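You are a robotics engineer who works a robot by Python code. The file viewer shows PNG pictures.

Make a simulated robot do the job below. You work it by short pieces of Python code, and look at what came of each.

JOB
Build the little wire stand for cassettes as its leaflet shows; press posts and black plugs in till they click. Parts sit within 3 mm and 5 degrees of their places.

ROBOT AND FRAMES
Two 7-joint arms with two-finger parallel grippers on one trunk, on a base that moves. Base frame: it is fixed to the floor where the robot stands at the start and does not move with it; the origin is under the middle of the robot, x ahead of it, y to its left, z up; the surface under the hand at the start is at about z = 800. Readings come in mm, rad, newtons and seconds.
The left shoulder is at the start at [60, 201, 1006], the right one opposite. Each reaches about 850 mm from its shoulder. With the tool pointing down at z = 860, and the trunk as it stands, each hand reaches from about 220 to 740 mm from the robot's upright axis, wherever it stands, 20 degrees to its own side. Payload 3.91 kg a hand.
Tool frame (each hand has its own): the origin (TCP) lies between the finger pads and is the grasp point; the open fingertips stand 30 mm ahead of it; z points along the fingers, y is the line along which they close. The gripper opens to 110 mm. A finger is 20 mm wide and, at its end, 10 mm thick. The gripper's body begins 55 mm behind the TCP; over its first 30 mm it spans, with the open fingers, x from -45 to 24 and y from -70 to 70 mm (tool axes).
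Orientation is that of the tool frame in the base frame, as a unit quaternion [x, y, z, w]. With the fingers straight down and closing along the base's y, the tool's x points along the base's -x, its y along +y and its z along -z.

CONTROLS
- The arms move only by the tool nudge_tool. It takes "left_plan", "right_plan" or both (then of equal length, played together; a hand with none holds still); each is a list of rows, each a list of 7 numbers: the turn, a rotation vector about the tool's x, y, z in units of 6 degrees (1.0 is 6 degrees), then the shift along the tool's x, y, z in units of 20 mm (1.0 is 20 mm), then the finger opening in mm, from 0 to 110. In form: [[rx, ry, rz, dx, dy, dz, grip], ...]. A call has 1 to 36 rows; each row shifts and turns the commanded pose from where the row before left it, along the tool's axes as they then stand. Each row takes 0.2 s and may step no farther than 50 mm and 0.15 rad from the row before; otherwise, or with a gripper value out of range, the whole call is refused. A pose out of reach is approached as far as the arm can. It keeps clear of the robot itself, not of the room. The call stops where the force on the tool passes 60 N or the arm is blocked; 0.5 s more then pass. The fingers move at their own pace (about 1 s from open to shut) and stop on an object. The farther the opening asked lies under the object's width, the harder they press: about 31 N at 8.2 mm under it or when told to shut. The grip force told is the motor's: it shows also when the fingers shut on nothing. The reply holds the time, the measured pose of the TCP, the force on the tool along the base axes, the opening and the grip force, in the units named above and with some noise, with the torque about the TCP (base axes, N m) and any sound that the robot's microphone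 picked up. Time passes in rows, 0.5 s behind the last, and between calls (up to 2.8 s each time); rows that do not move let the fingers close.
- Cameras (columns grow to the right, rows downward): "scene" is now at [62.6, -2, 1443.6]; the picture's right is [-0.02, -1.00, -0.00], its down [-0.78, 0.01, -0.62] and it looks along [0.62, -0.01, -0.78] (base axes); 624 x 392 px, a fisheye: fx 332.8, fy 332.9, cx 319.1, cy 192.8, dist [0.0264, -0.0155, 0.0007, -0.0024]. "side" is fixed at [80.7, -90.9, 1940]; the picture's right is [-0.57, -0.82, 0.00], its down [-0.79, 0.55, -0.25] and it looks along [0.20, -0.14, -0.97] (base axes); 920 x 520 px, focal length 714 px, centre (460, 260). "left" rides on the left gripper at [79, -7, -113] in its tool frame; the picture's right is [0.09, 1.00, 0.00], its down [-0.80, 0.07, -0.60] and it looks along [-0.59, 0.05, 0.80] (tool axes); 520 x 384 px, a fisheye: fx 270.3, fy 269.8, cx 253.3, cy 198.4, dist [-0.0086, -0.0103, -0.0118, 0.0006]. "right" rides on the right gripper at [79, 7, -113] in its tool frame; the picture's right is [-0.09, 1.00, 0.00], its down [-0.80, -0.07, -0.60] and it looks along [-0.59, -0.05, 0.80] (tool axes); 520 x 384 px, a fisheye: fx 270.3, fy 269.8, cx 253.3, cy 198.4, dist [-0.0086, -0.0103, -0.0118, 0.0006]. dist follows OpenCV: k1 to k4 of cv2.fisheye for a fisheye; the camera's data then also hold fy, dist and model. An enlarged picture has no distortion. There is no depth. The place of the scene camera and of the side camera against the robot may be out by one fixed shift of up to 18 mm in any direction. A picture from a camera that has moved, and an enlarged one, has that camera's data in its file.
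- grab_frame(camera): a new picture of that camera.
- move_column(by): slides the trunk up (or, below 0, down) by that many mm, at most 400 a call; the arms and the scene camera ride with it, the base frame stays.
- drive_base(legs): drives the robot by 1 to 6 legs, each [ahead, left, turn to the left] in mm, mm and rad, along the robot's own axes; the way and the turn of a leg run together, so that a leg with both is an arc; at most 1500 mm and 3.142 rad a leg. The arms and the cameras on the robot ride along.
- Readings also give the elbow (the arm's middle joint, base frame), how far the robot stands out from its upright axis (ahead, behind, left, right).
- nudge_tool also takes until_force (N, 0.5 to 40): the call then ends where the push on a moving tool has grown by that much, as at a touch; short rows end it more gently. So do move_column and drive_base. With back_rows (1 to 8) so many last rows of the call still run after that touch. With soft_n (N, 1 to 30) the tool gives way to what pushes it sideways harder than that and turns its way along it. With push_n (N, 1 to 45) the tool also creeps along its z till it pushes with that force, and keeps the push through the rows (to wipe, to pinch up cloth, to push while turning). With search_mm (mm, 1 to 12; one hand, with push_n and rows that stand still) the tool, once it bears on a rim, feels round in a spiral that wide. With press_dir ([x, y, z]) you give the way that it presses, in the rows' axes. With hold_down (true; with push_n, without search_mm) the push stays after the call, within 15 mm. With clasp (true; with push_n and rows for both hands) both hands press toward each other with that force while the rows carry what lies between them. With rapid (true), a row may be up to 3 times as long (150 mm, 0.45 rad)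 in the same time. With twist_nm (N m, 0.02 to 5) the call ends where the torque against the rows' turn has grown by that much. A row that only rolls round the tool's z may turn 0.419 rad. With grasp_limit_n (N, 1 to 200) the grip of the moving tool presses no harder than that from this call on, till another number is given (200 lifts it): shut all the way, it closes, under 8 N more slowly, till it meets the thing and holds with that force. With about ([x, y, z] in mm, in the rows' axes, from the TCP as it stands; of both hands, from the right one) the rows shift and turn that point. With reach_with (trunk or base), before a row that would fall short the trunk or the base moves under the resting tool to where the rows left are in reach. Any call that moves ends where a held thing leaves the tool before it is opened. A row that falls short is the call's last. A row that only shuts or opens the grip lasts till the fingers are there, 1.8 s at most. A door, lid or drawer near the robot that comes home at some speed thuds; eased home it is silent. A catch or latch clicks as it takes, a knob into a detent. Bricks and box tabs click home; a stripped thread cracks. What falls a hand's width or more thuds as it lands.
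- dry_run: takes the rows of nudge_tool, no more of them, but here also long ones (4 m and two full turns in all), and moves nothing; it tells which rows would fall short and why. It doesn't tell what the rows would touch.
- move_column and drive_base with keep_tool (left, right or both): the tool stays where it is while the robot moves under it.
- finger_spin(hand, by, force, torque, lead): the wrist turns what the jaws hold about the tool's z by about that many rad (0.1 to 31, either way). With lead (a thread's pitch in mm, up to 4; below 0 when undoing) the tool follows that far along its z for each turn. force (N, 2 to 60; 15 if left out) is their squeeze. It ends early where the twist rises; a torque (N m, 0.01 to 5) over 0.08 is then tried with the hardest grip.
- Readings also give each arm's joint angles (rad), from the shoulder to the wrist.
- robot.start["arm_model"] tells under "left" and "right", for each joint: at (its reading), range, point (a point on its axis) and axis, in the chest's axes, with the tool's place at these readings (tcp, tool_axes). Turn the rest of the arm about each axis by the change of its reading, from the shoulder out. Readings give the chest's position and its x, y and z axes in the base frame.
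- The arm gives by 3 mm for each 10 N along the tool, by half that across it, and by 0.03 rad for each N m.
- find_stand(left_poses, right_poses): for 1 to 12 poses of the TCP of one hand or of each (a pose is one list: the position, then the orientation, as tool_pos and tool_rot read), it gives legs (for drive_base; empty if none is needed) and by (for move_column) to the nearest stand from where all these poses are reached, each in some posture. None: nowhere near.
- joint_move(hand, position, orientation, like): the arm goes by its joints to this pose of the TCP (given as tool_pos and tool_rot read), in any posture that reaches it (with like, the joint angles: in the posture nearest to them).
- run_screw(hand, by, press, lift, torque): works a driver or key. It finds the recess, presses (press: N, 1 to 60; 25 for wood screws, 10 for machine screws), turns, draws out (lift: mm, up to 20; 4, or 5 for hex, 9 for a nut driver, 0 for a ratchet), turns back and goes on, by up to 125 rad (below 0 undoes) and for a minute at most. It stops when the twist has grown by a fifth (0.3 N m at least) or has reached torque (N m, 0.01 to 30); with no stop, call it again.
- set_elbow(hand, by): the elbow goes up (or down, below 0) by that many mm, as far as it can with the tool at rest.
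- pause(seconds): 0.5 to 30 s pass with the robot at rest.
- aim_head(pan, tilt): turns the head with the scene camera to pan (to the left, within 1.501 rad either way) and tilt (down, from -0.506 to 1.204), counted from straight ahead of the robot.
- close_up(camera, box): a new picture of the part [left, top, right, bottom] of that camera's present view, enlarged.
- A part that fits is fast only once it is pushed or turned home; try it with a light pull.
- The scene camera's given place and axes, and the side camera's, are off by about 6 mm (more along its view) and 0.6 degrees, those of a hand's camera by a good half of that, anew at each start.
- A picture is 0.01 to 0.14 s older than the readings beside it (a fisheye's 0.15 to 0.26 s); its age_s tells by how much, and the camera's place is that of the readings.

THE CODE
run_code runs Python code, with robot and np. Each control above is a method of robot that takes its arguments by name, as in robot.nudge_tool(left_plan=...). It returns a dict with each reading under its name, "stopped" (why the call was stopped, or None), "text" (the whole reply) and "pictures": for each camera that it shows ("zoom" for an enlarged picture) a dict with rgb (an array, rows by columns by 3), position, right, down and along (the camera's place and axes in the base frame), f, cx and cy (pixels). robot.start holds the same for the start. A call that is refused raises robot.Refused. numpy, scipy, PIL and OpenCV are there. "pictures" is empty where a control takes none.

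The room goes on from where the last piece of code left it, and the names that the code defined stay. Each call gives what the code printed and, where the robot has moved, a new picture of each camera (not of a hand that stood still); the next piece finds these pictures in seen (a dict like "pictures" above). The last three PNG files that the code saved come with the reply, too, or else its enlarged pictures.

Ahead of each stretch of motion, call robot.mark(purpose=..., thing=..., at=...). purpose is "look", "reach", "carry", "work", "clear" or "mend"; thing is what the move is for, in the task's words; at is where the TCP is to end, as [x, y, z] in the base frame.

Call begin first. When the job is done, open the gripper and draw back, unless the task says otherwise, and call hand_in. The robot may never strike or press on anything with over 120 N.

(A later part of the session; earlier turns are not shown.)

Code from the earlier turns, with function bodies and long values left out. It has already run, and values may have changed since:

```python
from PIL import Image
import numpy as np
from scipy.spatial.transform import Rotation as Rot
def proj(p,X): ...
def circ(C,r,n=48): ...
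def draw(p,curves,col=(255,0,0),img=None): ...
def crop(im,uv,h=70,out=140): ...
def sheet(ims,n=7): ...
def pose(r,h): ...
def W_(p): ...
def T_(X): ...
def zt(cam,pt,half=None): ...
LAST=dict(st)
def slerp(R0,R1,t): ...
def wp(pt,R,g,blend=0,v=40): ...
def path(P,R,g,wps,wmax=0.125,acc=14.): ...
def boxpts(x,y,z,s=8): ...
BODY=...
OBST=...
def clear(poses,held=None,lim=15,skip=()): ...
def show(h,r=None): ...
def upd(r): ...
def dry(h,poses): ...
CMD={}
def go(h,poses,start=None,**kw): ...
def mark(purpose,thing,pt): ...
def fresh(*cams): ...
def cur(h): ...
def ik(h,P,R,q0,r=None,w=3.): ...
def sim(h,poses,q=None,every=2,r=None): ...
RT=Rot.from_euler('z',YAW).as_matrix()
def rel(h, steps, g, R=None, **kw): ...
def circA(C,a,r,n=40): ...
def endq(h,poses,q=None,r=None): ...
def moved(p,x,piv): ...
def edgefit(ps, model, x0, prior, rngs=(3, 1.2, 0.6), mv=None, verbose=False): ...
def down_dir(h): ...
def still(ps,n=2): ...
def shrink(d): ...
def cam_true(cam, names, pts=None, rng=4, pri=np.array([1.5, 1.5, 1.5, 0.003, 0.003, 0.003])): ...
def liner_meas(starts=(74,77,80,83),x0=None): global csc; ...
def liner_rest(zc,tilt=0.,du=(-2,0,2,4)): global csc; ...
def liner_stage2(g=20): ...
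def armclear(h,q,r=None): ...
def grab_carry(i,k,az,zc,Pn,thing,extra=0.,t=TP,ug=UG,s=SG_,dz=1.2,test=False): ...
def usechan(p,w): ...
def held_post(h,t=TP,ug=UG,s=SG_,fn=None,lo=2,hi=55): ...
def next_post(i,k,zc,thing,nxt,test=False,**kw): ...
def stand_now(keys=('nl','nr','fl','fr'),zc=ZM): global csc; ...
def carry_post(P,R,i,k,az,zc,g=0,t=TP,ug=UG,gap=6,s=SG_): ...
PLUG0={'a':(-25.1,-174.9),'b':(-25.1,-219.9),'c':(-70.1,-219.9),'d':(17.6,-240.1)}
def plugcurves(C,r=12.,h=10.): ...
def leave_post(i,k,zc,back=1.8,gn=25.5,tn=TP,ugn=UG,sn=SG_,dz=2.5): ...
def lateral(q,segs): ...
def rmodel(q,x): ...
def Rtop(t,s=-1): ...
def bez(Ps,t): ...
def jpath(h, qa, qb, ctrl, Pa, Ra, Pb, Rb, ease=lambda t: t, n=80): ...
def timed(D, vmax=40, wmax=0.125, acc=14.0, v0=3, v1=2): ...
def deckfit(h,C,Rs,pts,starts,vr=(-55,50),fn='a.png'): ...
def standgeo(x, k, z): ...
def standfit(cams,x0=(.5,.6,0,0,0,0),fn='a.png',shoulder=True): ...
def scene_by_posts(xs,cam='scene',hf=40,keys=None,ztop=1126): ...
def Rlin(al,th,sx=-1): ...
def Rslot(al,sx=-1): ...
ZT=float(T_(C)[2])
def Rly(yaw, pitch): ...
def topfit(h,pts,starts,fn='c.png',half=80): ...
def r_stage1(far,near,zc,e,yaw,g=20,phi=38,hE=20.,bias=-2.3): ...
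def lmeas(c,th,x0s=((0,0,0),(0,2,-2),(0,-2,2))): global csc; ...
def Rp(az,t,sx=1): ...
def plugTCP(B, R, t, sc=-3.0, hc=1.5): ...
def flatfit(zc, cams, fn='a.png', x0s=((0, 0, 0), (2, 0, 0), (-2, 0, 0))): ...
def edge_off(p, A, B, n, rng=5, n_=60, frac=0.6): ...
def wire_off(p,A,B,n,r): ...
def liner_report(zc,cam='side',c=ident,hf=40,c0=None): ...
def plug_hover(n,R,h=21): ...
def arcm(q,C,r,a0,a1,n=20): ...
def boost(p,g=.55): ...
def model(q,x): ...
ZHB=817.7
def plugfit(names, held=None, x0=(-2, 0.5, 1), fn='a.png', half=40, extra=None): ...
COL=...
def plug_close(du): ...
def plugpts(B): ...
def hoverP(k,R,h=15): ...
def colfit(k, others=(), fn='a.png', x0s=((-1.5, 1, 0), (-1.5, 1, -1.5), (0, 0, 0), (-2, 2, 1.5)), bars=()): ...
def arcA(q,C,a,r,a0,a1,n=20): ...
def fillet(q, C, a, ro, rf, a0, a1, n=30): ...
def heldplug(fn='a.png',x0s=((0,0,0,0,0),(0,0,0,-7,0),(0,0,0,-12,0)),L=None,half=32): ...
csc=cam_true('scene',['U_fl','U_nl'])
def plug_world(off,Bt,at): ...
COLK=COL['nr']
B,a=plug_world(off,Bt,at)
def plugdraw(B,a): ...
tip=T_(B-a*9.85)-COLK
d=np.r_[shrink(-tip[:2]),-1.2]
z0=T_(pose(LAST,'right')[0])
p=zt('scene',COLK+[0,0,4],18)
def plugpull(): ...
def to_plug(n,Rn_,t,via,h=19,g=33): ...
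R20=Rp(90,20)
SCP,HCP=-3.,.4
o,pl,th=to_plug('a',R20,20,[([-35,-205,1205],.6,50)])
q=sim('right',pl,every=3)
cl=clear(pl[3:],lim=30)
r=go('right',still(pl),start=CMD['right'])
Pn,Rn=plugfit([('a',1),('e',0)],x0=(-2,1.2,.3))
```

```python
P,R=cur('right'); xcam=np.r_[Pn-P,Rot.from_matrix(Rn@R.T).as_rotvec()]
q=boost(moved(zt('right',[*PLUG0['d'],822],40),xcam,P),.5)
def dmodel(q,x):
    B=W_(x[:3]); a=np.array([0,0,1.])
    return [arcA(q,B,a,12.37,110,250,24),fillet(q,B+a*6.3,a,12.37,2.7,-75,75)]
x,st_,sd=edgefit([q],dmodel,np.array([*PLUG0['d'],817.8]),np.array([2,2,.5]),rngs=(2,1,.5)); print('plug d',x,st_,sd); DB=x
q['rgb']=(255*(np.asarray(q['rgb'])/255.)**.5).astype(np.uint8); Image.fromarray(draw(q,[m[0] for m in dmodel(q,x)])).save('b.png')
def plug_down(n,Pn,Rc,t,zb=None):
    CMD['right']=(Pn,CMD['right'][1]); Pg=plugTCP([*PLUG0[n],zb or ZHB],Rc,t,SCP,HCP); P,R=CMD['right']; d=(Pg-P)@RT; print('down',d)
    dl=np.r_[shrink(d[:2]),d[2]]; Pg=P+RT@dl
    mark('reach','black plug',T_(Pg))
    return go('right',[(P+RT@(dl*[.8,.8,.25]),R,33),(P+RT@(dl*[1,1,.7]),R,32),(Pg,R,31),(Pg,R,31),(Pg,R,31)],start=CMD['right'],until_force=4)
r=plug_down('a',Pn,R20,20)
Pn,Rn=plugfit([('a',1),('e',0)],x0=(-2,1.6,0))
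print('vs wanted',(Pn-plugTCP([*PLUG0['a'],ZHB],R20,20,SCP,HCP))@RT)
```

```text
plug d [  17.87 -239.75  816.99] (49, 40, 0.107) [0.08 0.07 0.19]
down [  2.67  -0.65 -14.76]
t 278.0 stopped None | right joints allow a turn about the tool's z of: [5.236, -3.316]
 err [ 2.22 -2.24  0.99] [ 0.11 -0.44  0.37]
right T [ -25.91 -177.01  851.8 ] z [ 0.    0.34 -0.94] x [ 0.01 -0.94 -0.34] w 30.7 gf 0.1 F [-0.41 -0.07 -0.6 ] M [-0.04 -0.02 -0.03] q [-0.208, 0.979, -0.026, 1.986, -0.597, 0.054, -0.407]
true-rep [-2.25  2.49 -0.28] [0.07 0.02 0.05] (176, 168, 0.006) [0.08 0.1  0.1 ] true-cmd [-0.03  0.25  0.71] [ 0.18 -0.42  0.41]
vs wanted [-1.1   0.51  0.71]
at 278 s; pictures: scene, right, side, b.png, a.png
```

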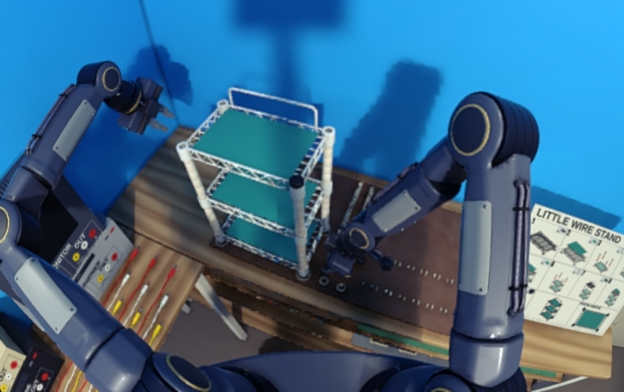

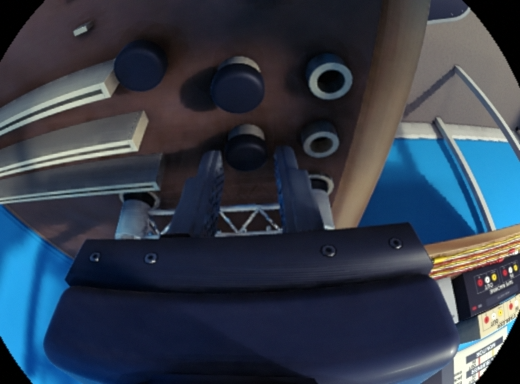

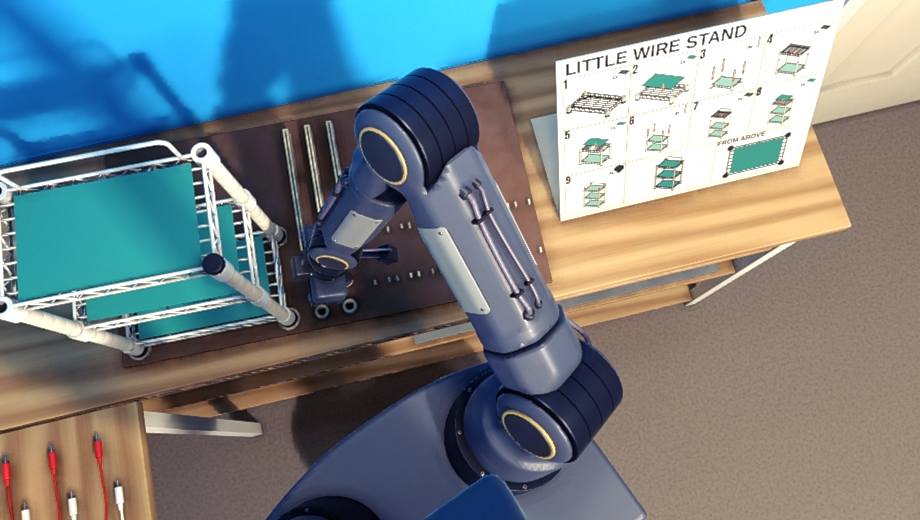

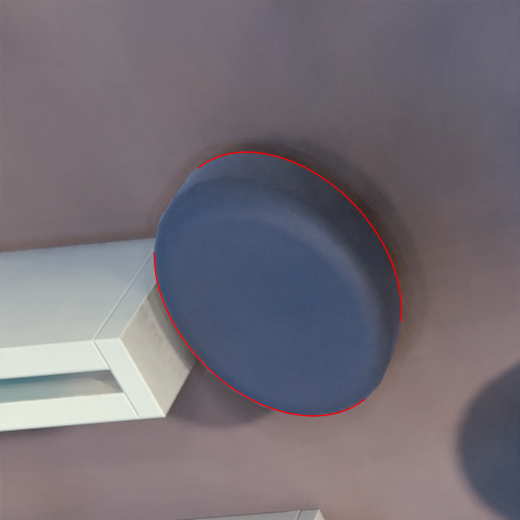

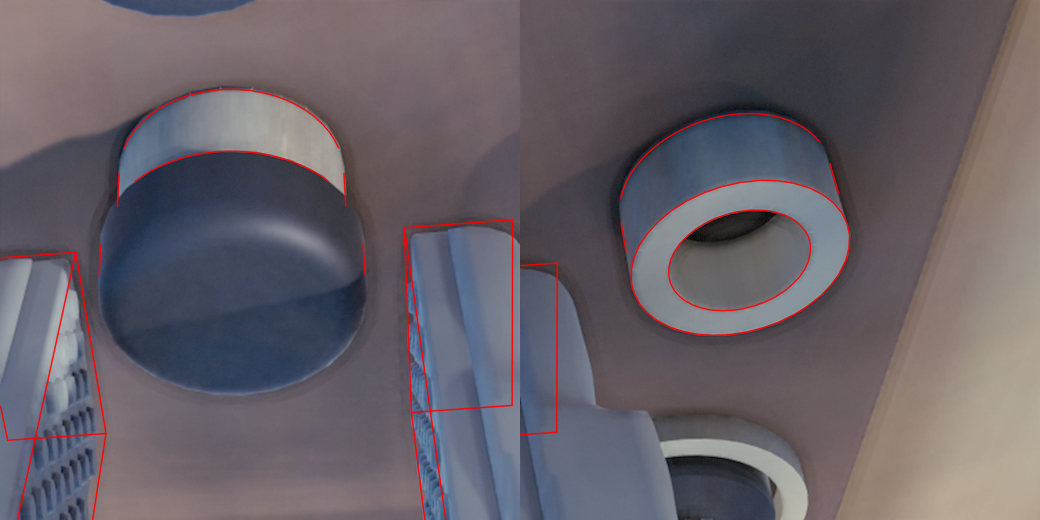

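```python
def plug_close(du,lim=12):
    R=CMD['right'][1]; s=(R.T@RT@np.array(du,float)/20).tolist()
    r=robot.nudge_tool(right_plan=[[0,0,0,*s,27.5],[0,0,0,0,0,0,0]],grasp_limit_n=lim); upd(r); show('right'); CMD['right']=(CMD['right'][0]+RT@np.array(du,float),R); return r
TPL=20
Ptrue=Pn+RT@[1.0,-.3,-.6]; Bc=W_([*PLUG0['a'],ZHB]); BT=Rn.T@(Bc-Ptrue); BT[1]=0; print(BT); HELD=(plugpts(Bc)-Ptrue)@Rn
r=plug_close([.8,-.3,-.6]); OBST.pop('Pluga',None)
xh,Bt,at=heldplug('b.png',x0s=((0,0,0,0,0),(0,0,2,0,0)),L=9.85)
mark('carry','black plug',T_(CMD['right'][0])+[0,-2,24])
r=rel('right',[[0,0,5],[0,0,9],[0,-2,10],[0,0,0],[0,0,0]],0)
xh,Bt,at=heldplug('a.png',x0s=((0,0,0,0,0),(0,0,2,0,0),(0,0,4,0,5),(0,0,4,0,-5)),L=9.85)
```

```text
[ 7.65  0.   31.41]
t 279.1 stopped None | right joints allow a turn about the tool's z of: [5.236, -3.316]
right T [ -23.6  -178.08  851.9 ] z [ 0.    0.34 -0.94] x [ 0.   -0.94 -0.34] w 23.2 gf 10.5 F [ 0.   0.  -0.3] M [ 0.    0.02 -0.02] q [-0.204, 0.979, -0.024, 1.983, -0.595, 0.059, -0.407]
[-0.75 -0.16  1.26  1.01 -0.34  9.83] (77, 75, 0.011) [0.2  0.05 0.37 0.4  0.4  0.06] axis (table) [-0.011, 0.018, 1.0]
t 280.2 stopped None | right joints allow a turn about the tool's z of: [5.236, -3.142]
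right T [ -23.27 -180.88  877.2 ] z [ 0.    0.34 -0.94] x [ 0.   -0.94 -0.34] w 23.2 gf 10.7 F [ 0.04 -0.09 -0.2 ] M [0.01 0.02 0.  ] q [-0.19, 0.906, 0.016, 2.005, -0.588, 0.12, -0.41]
[-0.81 -0.08  1.26  0.5  -0.25  9.83] (87, 82, 0.01) [0.15 0.05 0.28 0.3  0.37 0.06] axis (table) [-0.009, 0.008, 1.0]
at 280 s; pictures: scene, right, side, b.png, a.png
```

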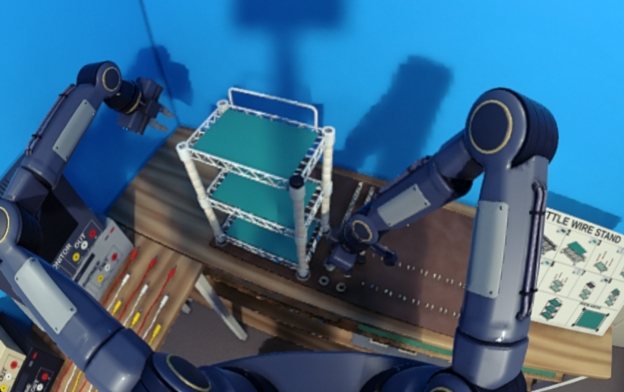

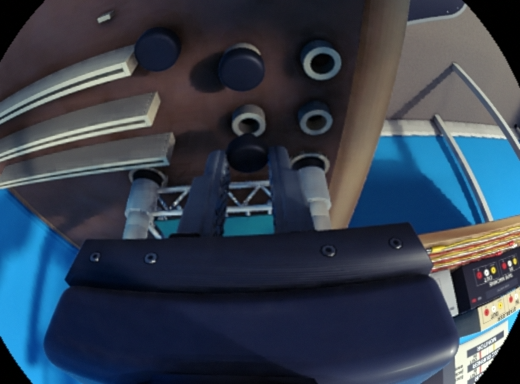

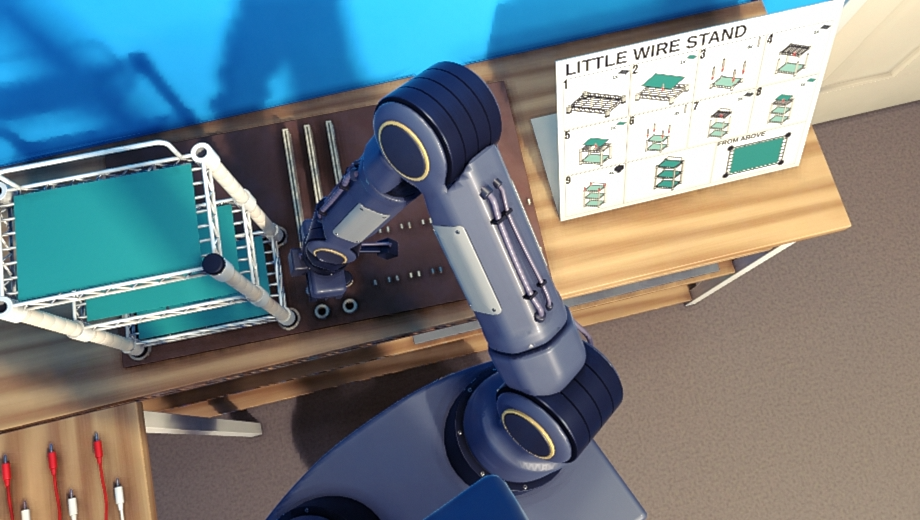

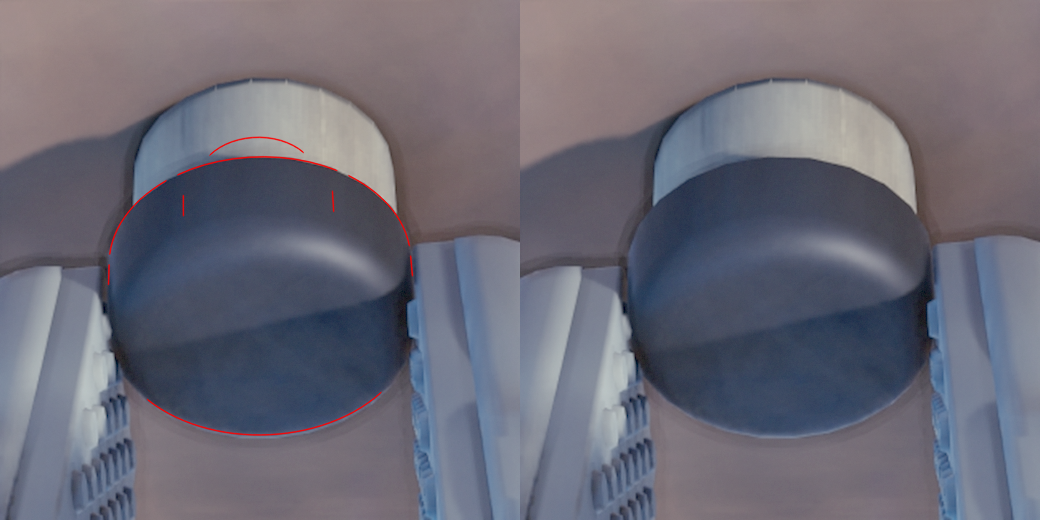

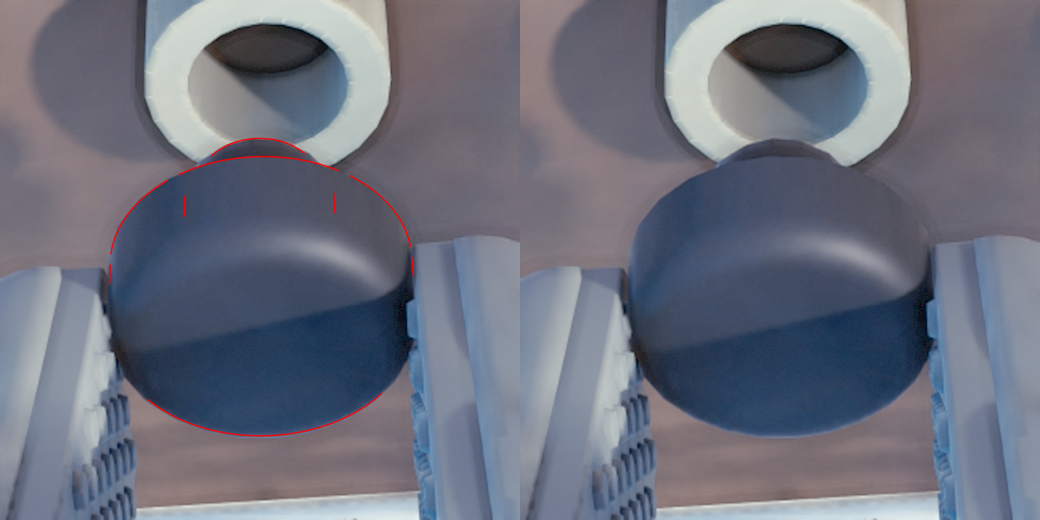

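```python
OBST['plug_nr']=((-82,-57),(-132,-107),(ZT,ZT+9))
P,R=CMD['right']; t0=T_(P); Ph=hoverP('fr',R20,14.5); th=T_(Ph)
wps=[wp(t0+[5,-22,70],R,0,40,36),wp([62,-205,th[2]+26],R20,0,64,40),wp(th+[0,-8,20],R20,0,16,30),dict(P=Ph,R=R20,g=0,b=0,v=20)]
pl=path(P,R,0,wps); plc=[(a,b,24) for a,b,_ in pl]; cl=clear(plc,HELD,lim=25); d=dry('right',pl); print(len(pl),cl,clear(plc[:-4],HELD,lim=25),d)
assert d.startswith('every')
mark('carry','black plug',th); r=go('right',still(pl),start=CMD['right'])
COLK=COL['fr']; off=colfit('fr',['nr'][:0],fn='b.png')
xh,Bt,at=heldplug('a.png',x0s=((0,0,0,0,0),(0,0,2,0,0),(0,0,4,0,5),(0,0,4,0,-5)),L=9.85)
```

```text
15 {('held', 'Plugb'): (23.6, 0), ('fing', 'rail'): (10.6, 14), ('held', 'rail'): (9.0, 14), ('held', 'top'): (4.1, 14), ('fing', 'top'): (14.7, 14)} {('held', 'Plugb'): (23.6, 0)} every row is in reach
t 283.7 stopped None | right joints allow a turn about the tool's z of: [4.363, -2.618]
 err [ 2.38 -2.51  2.13] [ 0.36 -0.07  0.04]
right T [  71.56 -123.72 1209.4 ] z [-0.01  0.35 -0.94] x [ 0.   -0.94 -0.35] w 23.2 gf 10.6 F [ 0.66 -0.26 -0.1 ] M [ 0.01 -0.01  0.02] q [-0.154, 0.586, 0.431, 1.255, -0.337, 1.248, -0.59]
true-rep [-1.52  1.38 -0.84] [-0.84  0.13  0.  ] (103, 99, 0.071) [0.15 0.27 0.23] true-cmd [ 0.86 -1.13  1.29] [-0.48  0.06  0.04]
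plug - collar [ 0.82 -1.4  15.76]
[-0.59 -0.09  0.74  0.64 -0.18  9.84] (85, 85, 0.006) [0.11 0.03 0.23 0.3  0.33 0.05] axis (table) [-0.004, 0.005, 1.0]
at 284 s; pictures: scene, right, side, b.png, a.png
```

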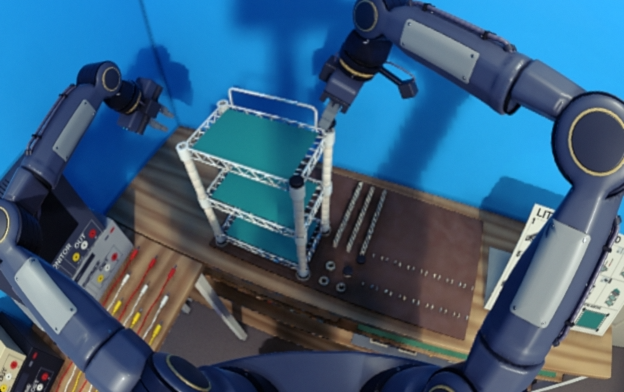

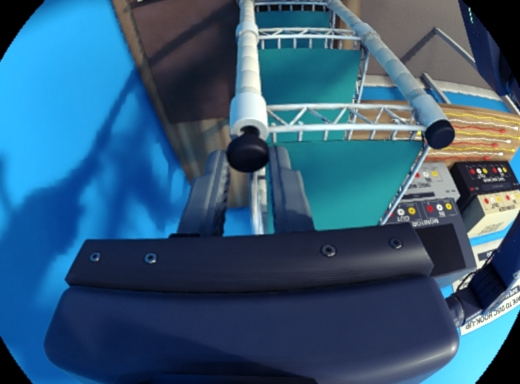

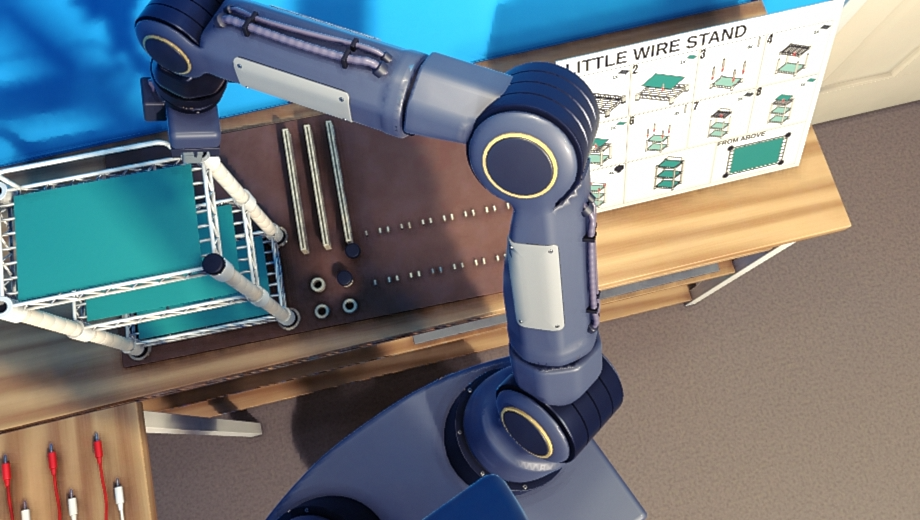

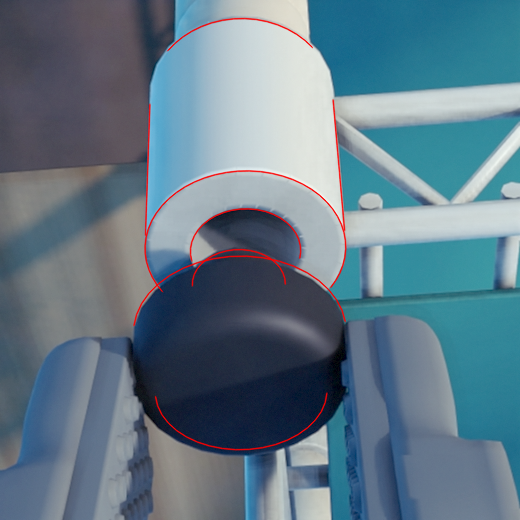

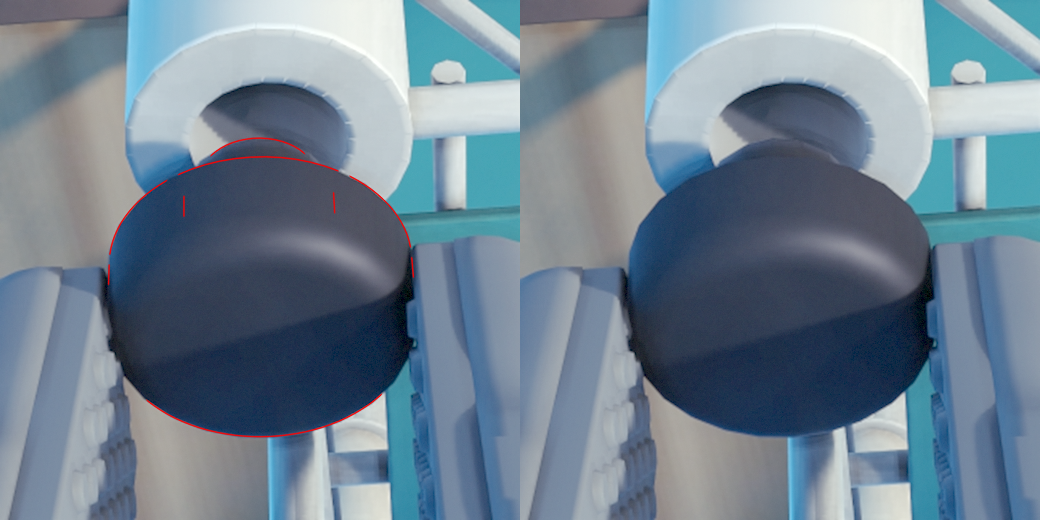

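```python
def scenecheck(B,a,fn='a.png'):
    global csc
    fresh('scene'); q=zt('scene',COLK+[0,0,4],13); usechan(q,[1,0,0]); C=W_(COLK)
    s,o,n,im=lateral(q,[(C-[0,0,2],C-[0,0,26],12.45),(B-a*1,B-a*8.5,6.3)])
    print('dir',s[:2],'peg-collar',round(o,2),'model',round((B-a*5-C)@(RT@s),2),n)
    uv=proj(q,C+[0,0,4])[0]; Image.fromarray(sheet([crop(im,uv,220,440),crop(draw(q,[]),uv,220,440)],2)).save(fn)
B,a=plug_world(off,Bt,at); print(T_(B-a*9.85)-COLK); scenecheck(B,a)
```

```text
[ 0.95 -0.7   5.42]
dir [-0.34  0.94] peg-collar -0.69 model -0.92 [52, 3]
at 284 s; pictures: a.png
```

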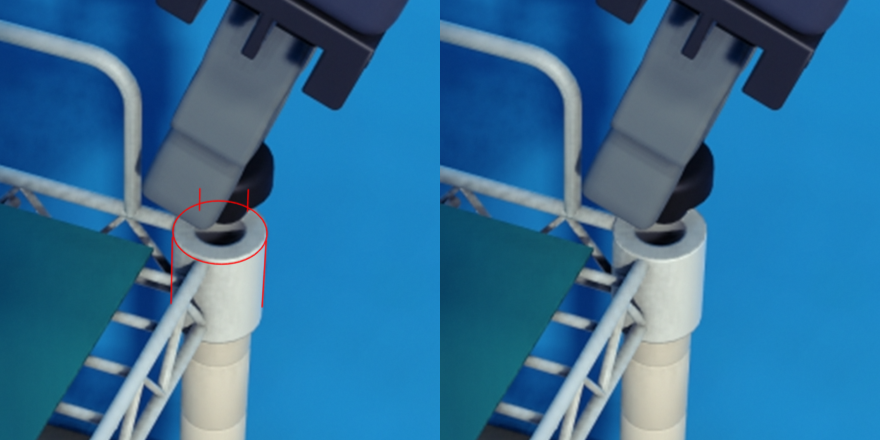

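```python
def plug_insert(B,a):
    tip=T_(B-a*9.85)-COLK; d=np.r_[shrink(-tip[:2]),min(0,1.8-tip[2])]; print(d)
    mark('work','black plug',T_(CMD['right'][0])+[d[0],d[1],-9.85-tip[2]])
    r=rel('right',[[d[0]*.7,d[1]*.7,d[2]*.4],[d[0]*.3,d[1]*.3,d[2]*.6]],0)
    z0=T_(pose(LAST,'right')[0])
    r=rel('right',[[0,0,0]]*3,0,push_n=20,press_dir=down_dir('right'),search_mm=3,grasp_limit_n=200)
    print('moved',T_(pose(LAST,'right')[0])-z0); CMD['right']=pose(LAST,'right')
    fresh(); p=zt('right',COLK+[0,0,4],40); Image.fromarray((255*(np.asarray(p['rgb'])/255.)**.55).astype(np.uint8)).save('b.png')
    p=zt('scene',COLK+[0,0,4],13); Image.fromarray((255*(np.asarray(p['rgb'])/255.)**.7).astype(np.uint8)).save('c.png')
    return r
r=plug_insert(B,a)
if 'heard: snap' in r['text']:
    mark('work','black plug',T_(CMD['right'][0])+[0,0,1.8]); r=plugpull()
```

```text
[-0.57  0.42 -3.62]
t 284.4 stopped None | right joints allow a turn about the tool's z of: [4.363, -2.618]
right T [  72.87 -121.95 1205.4 ] z [-0.01  0.35 -0.94] x [ 0.   -0.94 -0.35] w 23.2 gf 10.8 F [0.1  0.26 0.3 ] M [ 0.   -0.01 -0.01] q [-0.154, 0.592, 0.429, 1.26, -0.339, 1.237, -0.588]
t 288.1 stopped stopped in row 3 (right hand): it sank and bears again, or is held from two sides; the commanded pose is now the measured one | right joints allow a turn about the tool's z of: [4.363, -2.618] / the right tool went since the first touch: [-0.1, -0.5, -5.9] / heard: snap / stopped in row 3 (right hand): it sank and bears again, or is held from two sides; the commanded pose is now the measured one
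right T [  70.6  -124.02 1192.8 ] z [-0.    0.36 -0.93] x [ 0.   -0.93 -0.36] w 22.7 gf 30.0 F [-0.63 -0.82  2.4 ] M [-0.02  0.08  0.01] q [-0.138, 0.586, 0.429, 1.304, -0.333, 1.187, -0.595]
moved [ -2.27  -2.07 -12.6 ]
t 289.1 stopped None | right joints allow a turn about the tool's z of: [4.363, -2.618]
right T [  71.4  -123.35 1194.6 ] z [ 0.    0.36 -0.93] x [ 0.   -0.93 -0.36] w 22.7 gf 30.0 F [ 0.45 -0.03 -2.3 ] M [-0.05 -0.02 -0.02] q [-0.138, 0.586, 0.428, 1.304, -0.335, 1.189, -0.593]
mean [-0.83 -0.35 -2.45]
at 289 s; pictures: scene, right, side, b.png, c.png, a.png
```

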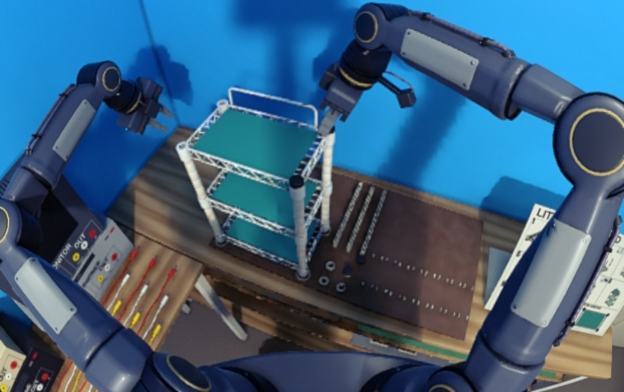

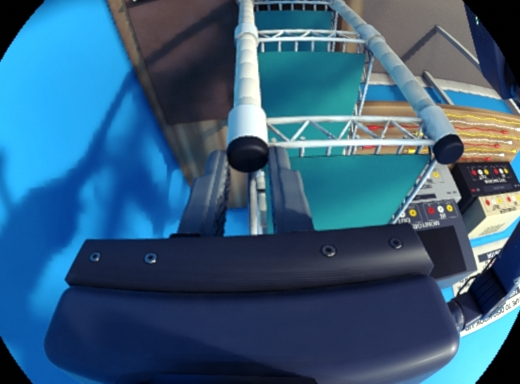

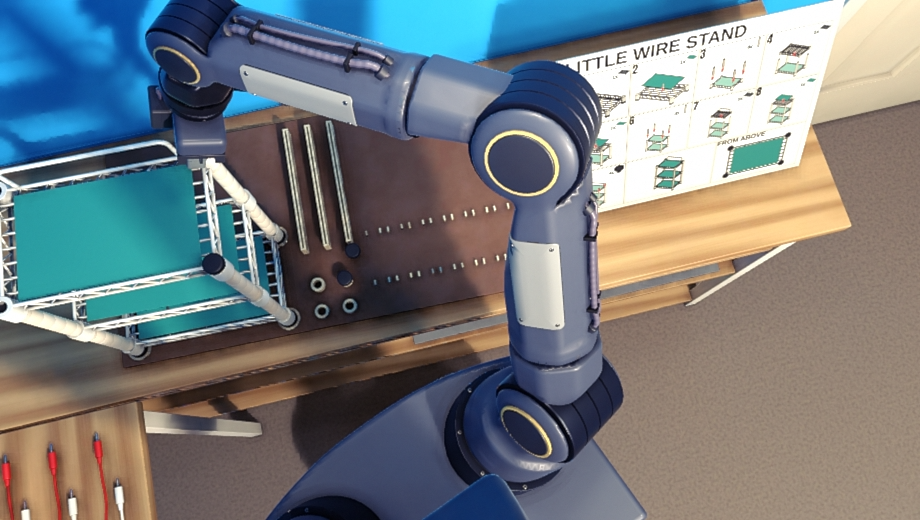

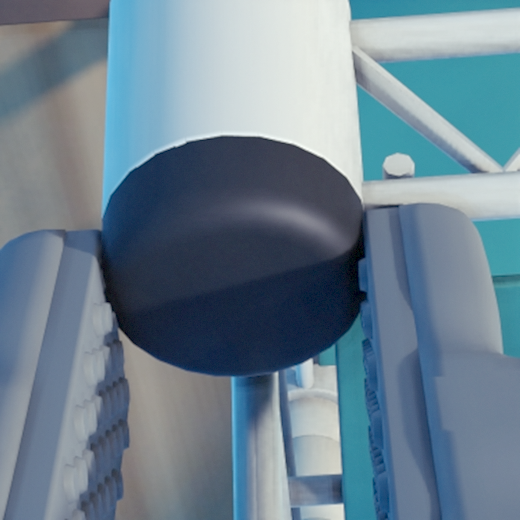

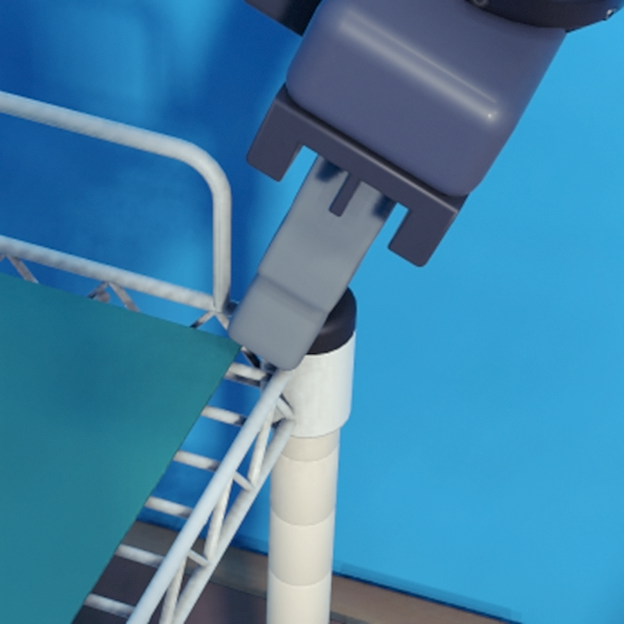

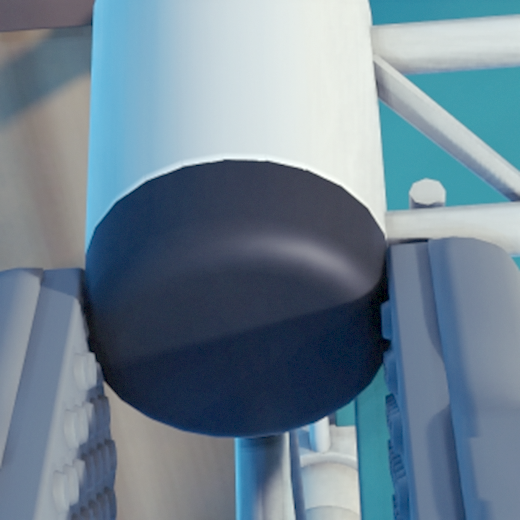

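```python
OBST['plug_fr']=((58,84),(-132,-107),(ZT,ZT+9))
PLUG0['d']=(17.8,-239.9)
OBST.pop('slots',None)
for i,v in enumerate((-165,-201,-237)): OBST['slot%d'%i]=((32,250),(v-6.5,v+6.5),(800,832))
RD=Rp(0,20)
o,pl,th=to_plug('d',RD,20,[([55,-215,1205],.35,50)],h=25)
cl=clear(pl[2:],lim=25); print(th,len(pl),cl); q=sim('right',pl,every=3); d=dry('right',pl); print(armclear('right',q),d)
```

```text
[  13.94 -239.9   874.71] 19 {('fing', 'plug_fr'): (20.8, 0), ('fing', 'Plugd'): (13.7, 16), ('fing', 'slot1'): (17.4, 16), ('fing', 'slot2'): (17.8, 16)}
0 [-0.14  0.58  0.43  1.28 -0.33  1.21 -0.6 ] 0.0 elbow [ -94. -464. 1410.]
3 [-0.13  0.42  0.37  1.46 -0.33  1.13 -0.36] 0.0 elbow [-132. -498. 1433.]
6 [-0.15  0.28  0.27  1.7  -0.41  0.98  0.02] 0.0 elbow [-167. -523. 1446.]
9 [-0.28  0.33  0.12  1.93 -0.65  0.75  0.62] 0.0 elbow [-162. -502. 1447.]
12 [-0.46  0.5  -0.11  2.06 -0.91  0.58  1.3 ] 0.0 elbow [-145. -443. 1440.]
15 [-0.64  0.82 -0.38  2.09 -1.15  0.32  1.85] 0.0 elbow [-133. -336. 1403.]
18 [-0.77  1.05 -0.58  2.06 -1.23  0.08  2.05] 0.0 elbow [-151. -263. 1364.]
('post_nr_1005', 56) every row is in reach
at 289 s; pictures: scene, side
```

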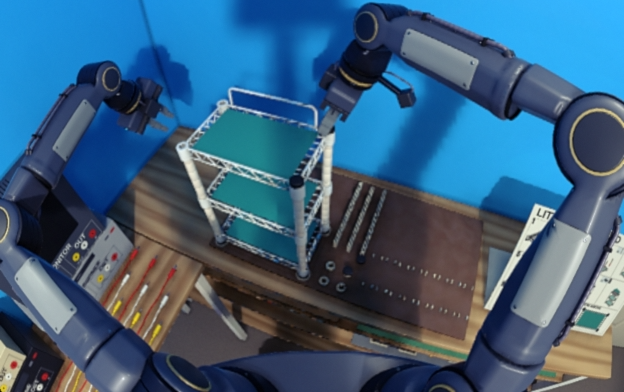

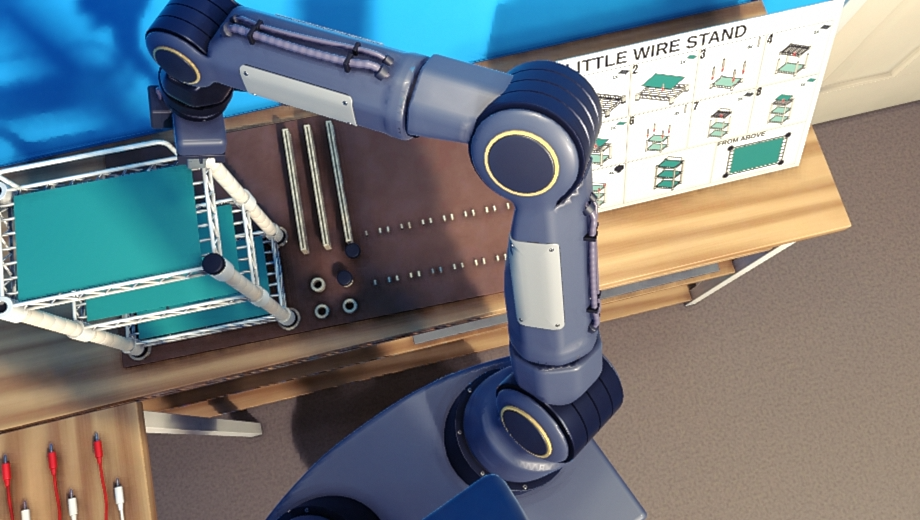

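```python
fresh('side'); p=zt('side',[30,-222,828],30)
cv=[W_([[70,v-6.5,832],[32,v-6.5,832],[32,v+6.5,832],[70,v+6.5,832]]) for v in (-165,-201,-237)]
Image.fromarray(draw(p,cv+[circ(W_([*PLUG0['d'],824]),12.4)])).save('a.png')
for az in (0,10,18):
    RD=Rp(az,20); o,pl,th=to_plug('d',RD,20,[([55,-215,1205],.35,50)],h=25); q,e,el=endq('right',pl)
    print(az,q,el,armclear('right',q),clear([(plugTCP([*PLUG0['d'],ZHB],RD,20,SCP,HCP),RD,31)],lim=12,skip=('Plugd','bench')))
```

```text
0 [-0.77  1.05 -0.58  2.06 -1.23  0.08  2.05] [-151. -263. 1364.] ('post_nr_1005', 56) {('fing', 'slot1'): (6.9, 0), ('fing', 'slot2'): (6.1, 0)}
10 [-0.84  1.1  -0.7   2.08 -1.07 -0.08  1.75] [-169. -246. 1358.] ('top', 64) {('fing', 'slot1'): (5.5, 0), ('fing', 'slot2'): (8.7, 0)}
18 [-0.41  0.91 -0.22  2.1  -1.93  0.29  2.23] [ -78. -346. 1367.] ('post_nr_1005', 79) {('fing', 'slot1'): (7.8, 0), ('fing', 'slot2'): (6.3, 0)}
at 289 s; pictures: a.png
```

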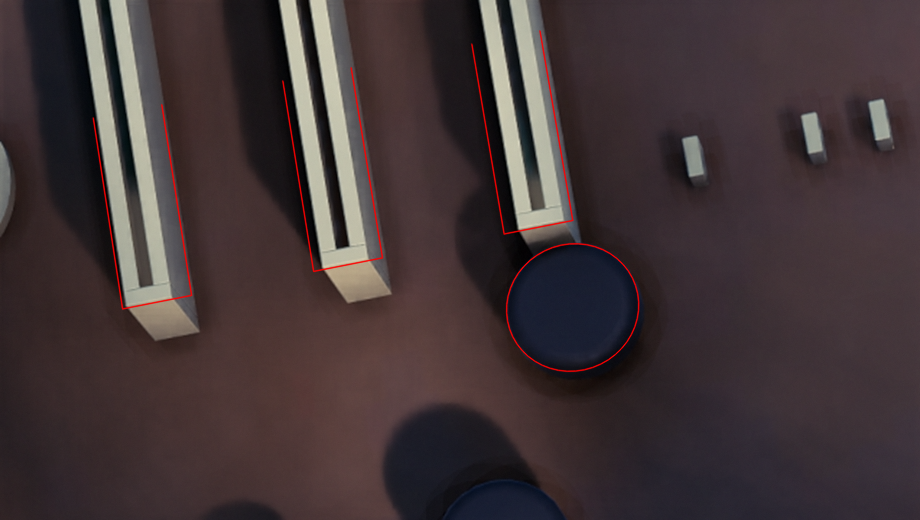

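```python
OBST['slot0']=((32,250),(-167.5,-158.5),(800,832)); OBST['slot1']=((32,250),(-204.5,-195.5),(800,832)); OBST['slot2']=((32,250),(-242.3,-233),(800,832))
print('camera part of BODY',BODY[BODY[:,0]>46].min(0),BODY[BODY[:,0]>46].max(0))
OBST['rail']=((68.2,72.8),(-97.5,98.5),(ZT,ZT+48))
for t in (31,33):
  for az in (85,88,90):
    R=Rp(az,t); P=plugTCP(COL['fl'],R,t,-2,.6); Ph=P+[0,0,15]
    q,e=ik('right',Ph,R,np.array([-.6,1.,.3,.7,-.4,1.3,-.5]),w=1); q,e=ik('right',Ph,R,q)
    print(t,az,clear([(P,R,22)],lim=25,skip=('top',)),'j4',round(q[3],2))
for az in (0,10,18):
    RD=Rp(az,32); o,pl,th=to_plug('d',RD,32,[([55,-215,1205],.35,50)],h=25); q,e,el=endq('right',pl)
    print(az,q,el,armclear('right',q),clear([(plugTCP([*PLUG0['d'],ZHB],RD,32,-2,.6),RD,31)],lim=12,skip=('Plugd','bench')),clear(pl[3:],lim=25),dry('right',pl))
```

```text
camera part of BODY [  48.  -30. -255.] [112.  30. -98.]
31 85 {('body', 'rail'): (9.5, 0), ('fing', 'rail'): (5.8, 0)} j4 0.33
31 88 {('body', 'rail'): (9.5, 0), ('fing', 'rail'): (7.4, 0)} j4 0.27
31 90 {('body', 'rail'): (9.5, 0), ('fing', 'rail'): (8.4, 0)} j4 0.22
33 85 {('body', 'rail'): (4.1, 0), ('fing', 'rail'): (5.6, 0)} j4 0.45
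33 88 {('body', 'rail'): (4.1, 0), ('fing', 'rail'): (7.3, 0)} j4 0.4
33 90 {('body', 'rail'): (4.1, 0), ('fing', 'rail'): (8.4, 0)} j4 0.36
0 [-0.46  1.01 -0.11  2.14 -2.01  0.67  2.74] [ -79. -316. 1349.] ('post_nr_1005', 58) {('fing', 'slot1'): (9.9, 0), ('fing', 'slot2'): (8.6, 0)} {('fing', 'Plugd'): (13.7, 15), ('fing', 'slot1'): (20.6, 15), ('fing', 'slot2'): (20.9, 15)} every row is in reach
10 [-0.32  0.98 -0.03  2.19 -2.22  0.71  2.67] [ -55. -347. 1344.] ('post_nr_1005', 78) {('fing', 'slot1'): (8.6, 0), ('fing', 'slot2'): (10.3, 0)} {('fing', 'Plugd'): (13.6, 14), ('fing', 'slot1'): (22.5, 14), ('fing', 'slot2'): (21.6, 14)} every row is in reach
18 [-0.2   0.96  0.04  2.22 -2.35  0.73  2.57] [ -38. -375. 1338.] ('post_nr_1005', 94) {('fing', 'Plugb'): (11.6, 0), ('fing', 'slot1'): (10.2, 0), ('fing', 'slot2'): (7.7, 0)} {('fing', 'Plugd'): (13.4, 13), ('fing', 'Plugb'): (23.8, 13), ('fing', 'slot1'): (24.2, 13), ('fing', 'slot2'): (20.3, 13)} every row is in reach
at 289 s; pictures: scene, side
```

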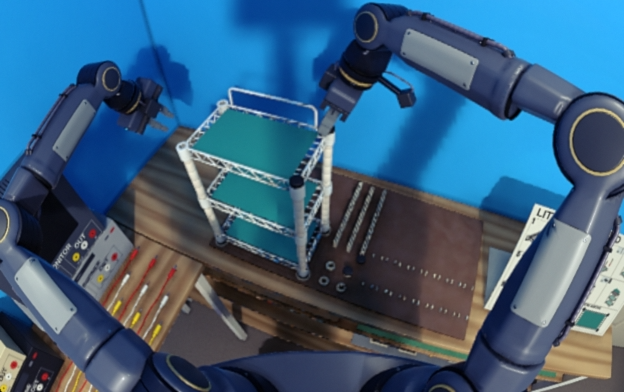

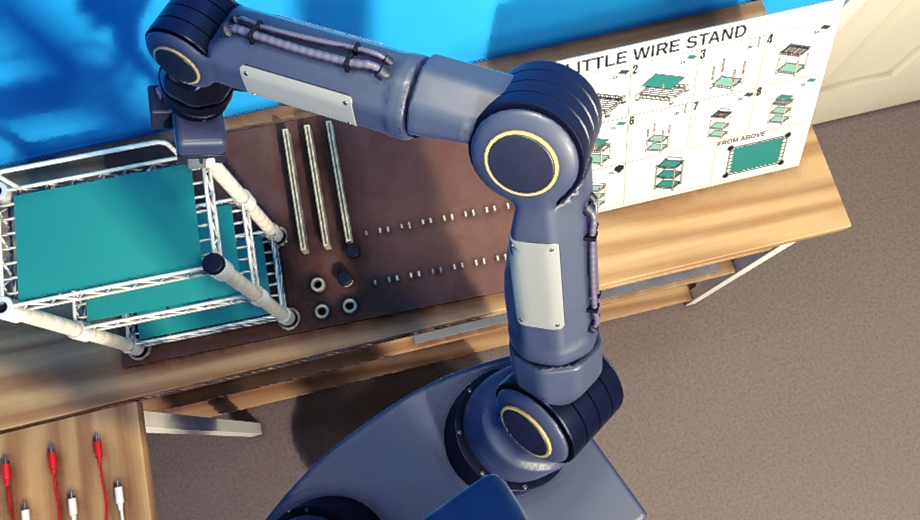

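```python
fresh(); P,R=cur('right'); csc=cam_true('scene',['U_fl','U_nl'])
def boxcv(x,y,z):
    c=lambda i,j,k:P+R@np.array([x[i],y[j],z[k]])
    return [np.array([c(0,j,0),c(1,j,0),c(1,j,1),c(0,j,1),c(0,j,0)]) for j in (0,1)]+[np.array([c(i,0,k),c(i,1,k)]) for i in (0,1) for k in (0,1)]
ims=[]
for cam,c,hf in (('scene',csc,40),):
    q=c(zt(cam,T_(P+R@[60,0,-115]),hf)); q['rgb']=(255*(np.asarray(q['rgb'])/255.)**.6).astype(np.uint8)
    im=draw(q,boxcv((48,112),(-30,30),(-160,-98))); 
    oc=P+R@[79,7,-113]; im=draw(q,[circA(oc,R[:,1],2),np.array([P+R@[x,7,-113] for x in (90,100)])],col=(0,255,0),img=im); ims.append(im)
Image.fromarray(np.hstack(ims)).save('a.png')
# the left hand's camera, seen side-on
Pl,Rl=cur('left'); q=csc(zt('scene',T_(Pl+Rl@[60,0,-115]),45)); q['rgb']=(255*(np.asarray(q['rgb'])/255.)**.6).astype(np.uint8); Image.fromarray(q['rgb']).save('b.png')
```

```text
scene ['U_fl', 'U_nl'] [ 0.46  0.19 -0.88] [-0.06  0.09  0.04] res 0.02
at 289 s; pictures: a.png, b.png
```

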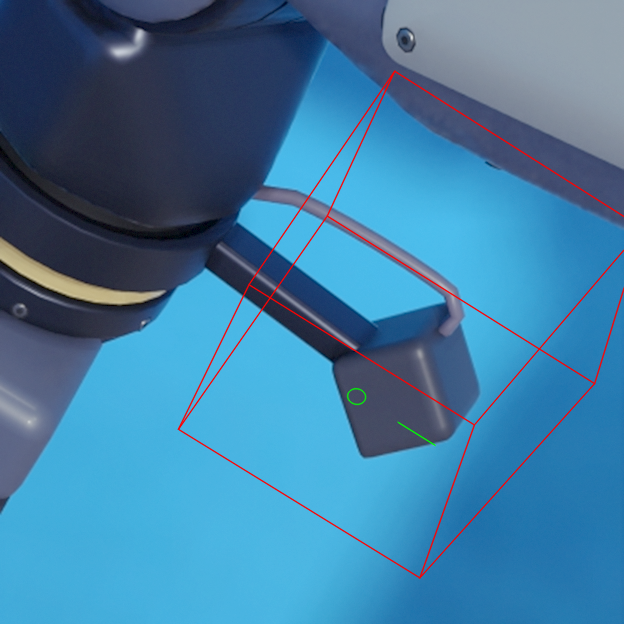

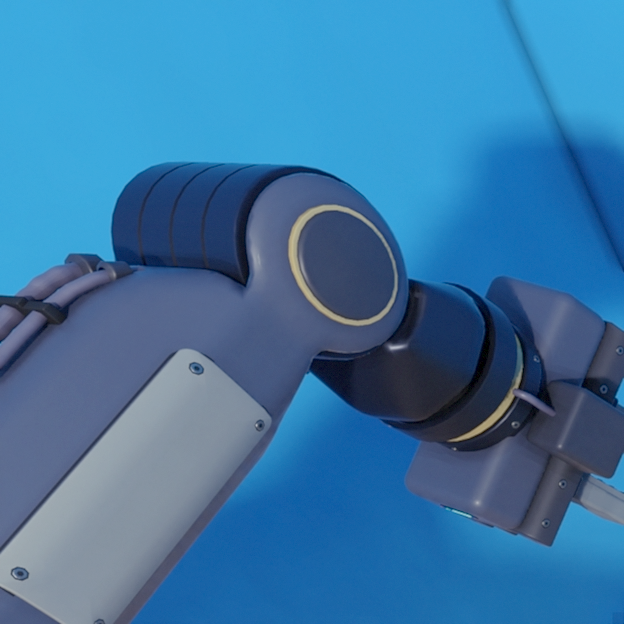

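```python
BODY=np.vstack([BODY[BODY[:,0]<=46],boxpts((70,106),(-10,24),(-140,-105),8),boxpts((40,75),(-8,20),(-145,-118),8)])
TD=35; SCP,HCP=-1.8,.5
RD=Rp(18,TD); o,pl,th=to_plug('d',RD,TD,[([55,-215,1205],.35,50)],h=25); q=sim('right',pl,every=3)
cl=clear(pl[2:],lim=25); d=dry('right',pl); print(cl,armclear('right',q),d)
assert d.startswith('every')
mark('clear','black plug',T_(o[0][0])); r=go('right',o,start=CMD['right'])
mark('reach','black plug',th); r=go('right',still(pl),start=CMD['right'])
Pn,Rn=plugfit([('b',1),('a',0)],x0=(-1.5,1.5,0))
```

```text
0 [-0.14  0.58  0.43  1.28 -0.33  1.21 -0.6 ] 0.0 elbow [ -94. -464. 1410.]
3 [-0.09  0.37  0.38  1.53 -0.31  1.05 -0.4 ] 0.0 elbow [-142. -512. 1437.]
6 [-0.12  0.23  0.26  1.89 -0.47  0.72  0.04] 0.0 elbow [-182. -536. 1449.]
9 [-0.42  0.35 -0.09  2.19 -1.22  0.39  1.15] 0.1 elbow [-170. -488. 1451.]
12 [-0.29  0.69  0.04  2.31 -2.13  0.66  2.39] 0.0 elbow [ -90. -416. 1402.]
15 [-0.19  0.96  0.07  2.25 -2.39  0.81  2.61] 0.0 elbow [ -34. -379. 1335.]
16 [-0.18  0.99  0.07  2.24 -2.41  0.82  2.62] 0.0 elbow [ -30. -376. 1329.]
{('fing', 'plug_fr'): (21.6, 0), ('fing', 'Plugd'): (13.5, 14), ('fing', 'Plugb'): (24.8, 14), ('fing', 'slot1'): (24.4, 14), ('fing', 'slot2'): (20.2, 14)} ('post_nr_1005', 98) every row is in reach
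t 290.2 stopped None | right joints allow a turn about the tool's z of: [4.363, -2.618]
 err [ 2.76 -0.87 -0.94] [-0.15 -0.21 -0.04]
right T [  71.9  -122.48 1193.  ] z [-0.    0.35 -0.94] x [ 0.   -0.94 -0.35] w 32.7 gf 0.1 F [-0.25  0.33  0.2 ] M [0.01 0.04 0.  ] q [-0.14, 0.588, 0.428, 1.304, -0.335, 1.187, -0.595]
t 294.4 stopped None | right joints allow a turn about the tool's z of: [1.745, -6.283]
 err [ 1.42  2.45 -2.42] [-0.11 -0.02 -0.25]
right T [   8.61 -239.99  873.8 ] z [ 0.55  0.18 -0.82] x [-0.78 -0.25 -0.57] w 32.7 gf 0.1 F [ 0.36 -0.83  0.1 ] M [-0.    0.01  0.01] q [-0.208, 0.988, 0.051, 2.239, -2.405, 0.815, 2.641]
true-rep [-0.76 -0.02  0.52] [ 0.01 -0.05  0.21] (179, 172, 0.004) [0.13 0.06 0.15] true-cmd [ 0.66  2.43 -1.91] [-0.1  -0.06 -0.04]
at 294 s; pictures: scene, right, side, a.png
```

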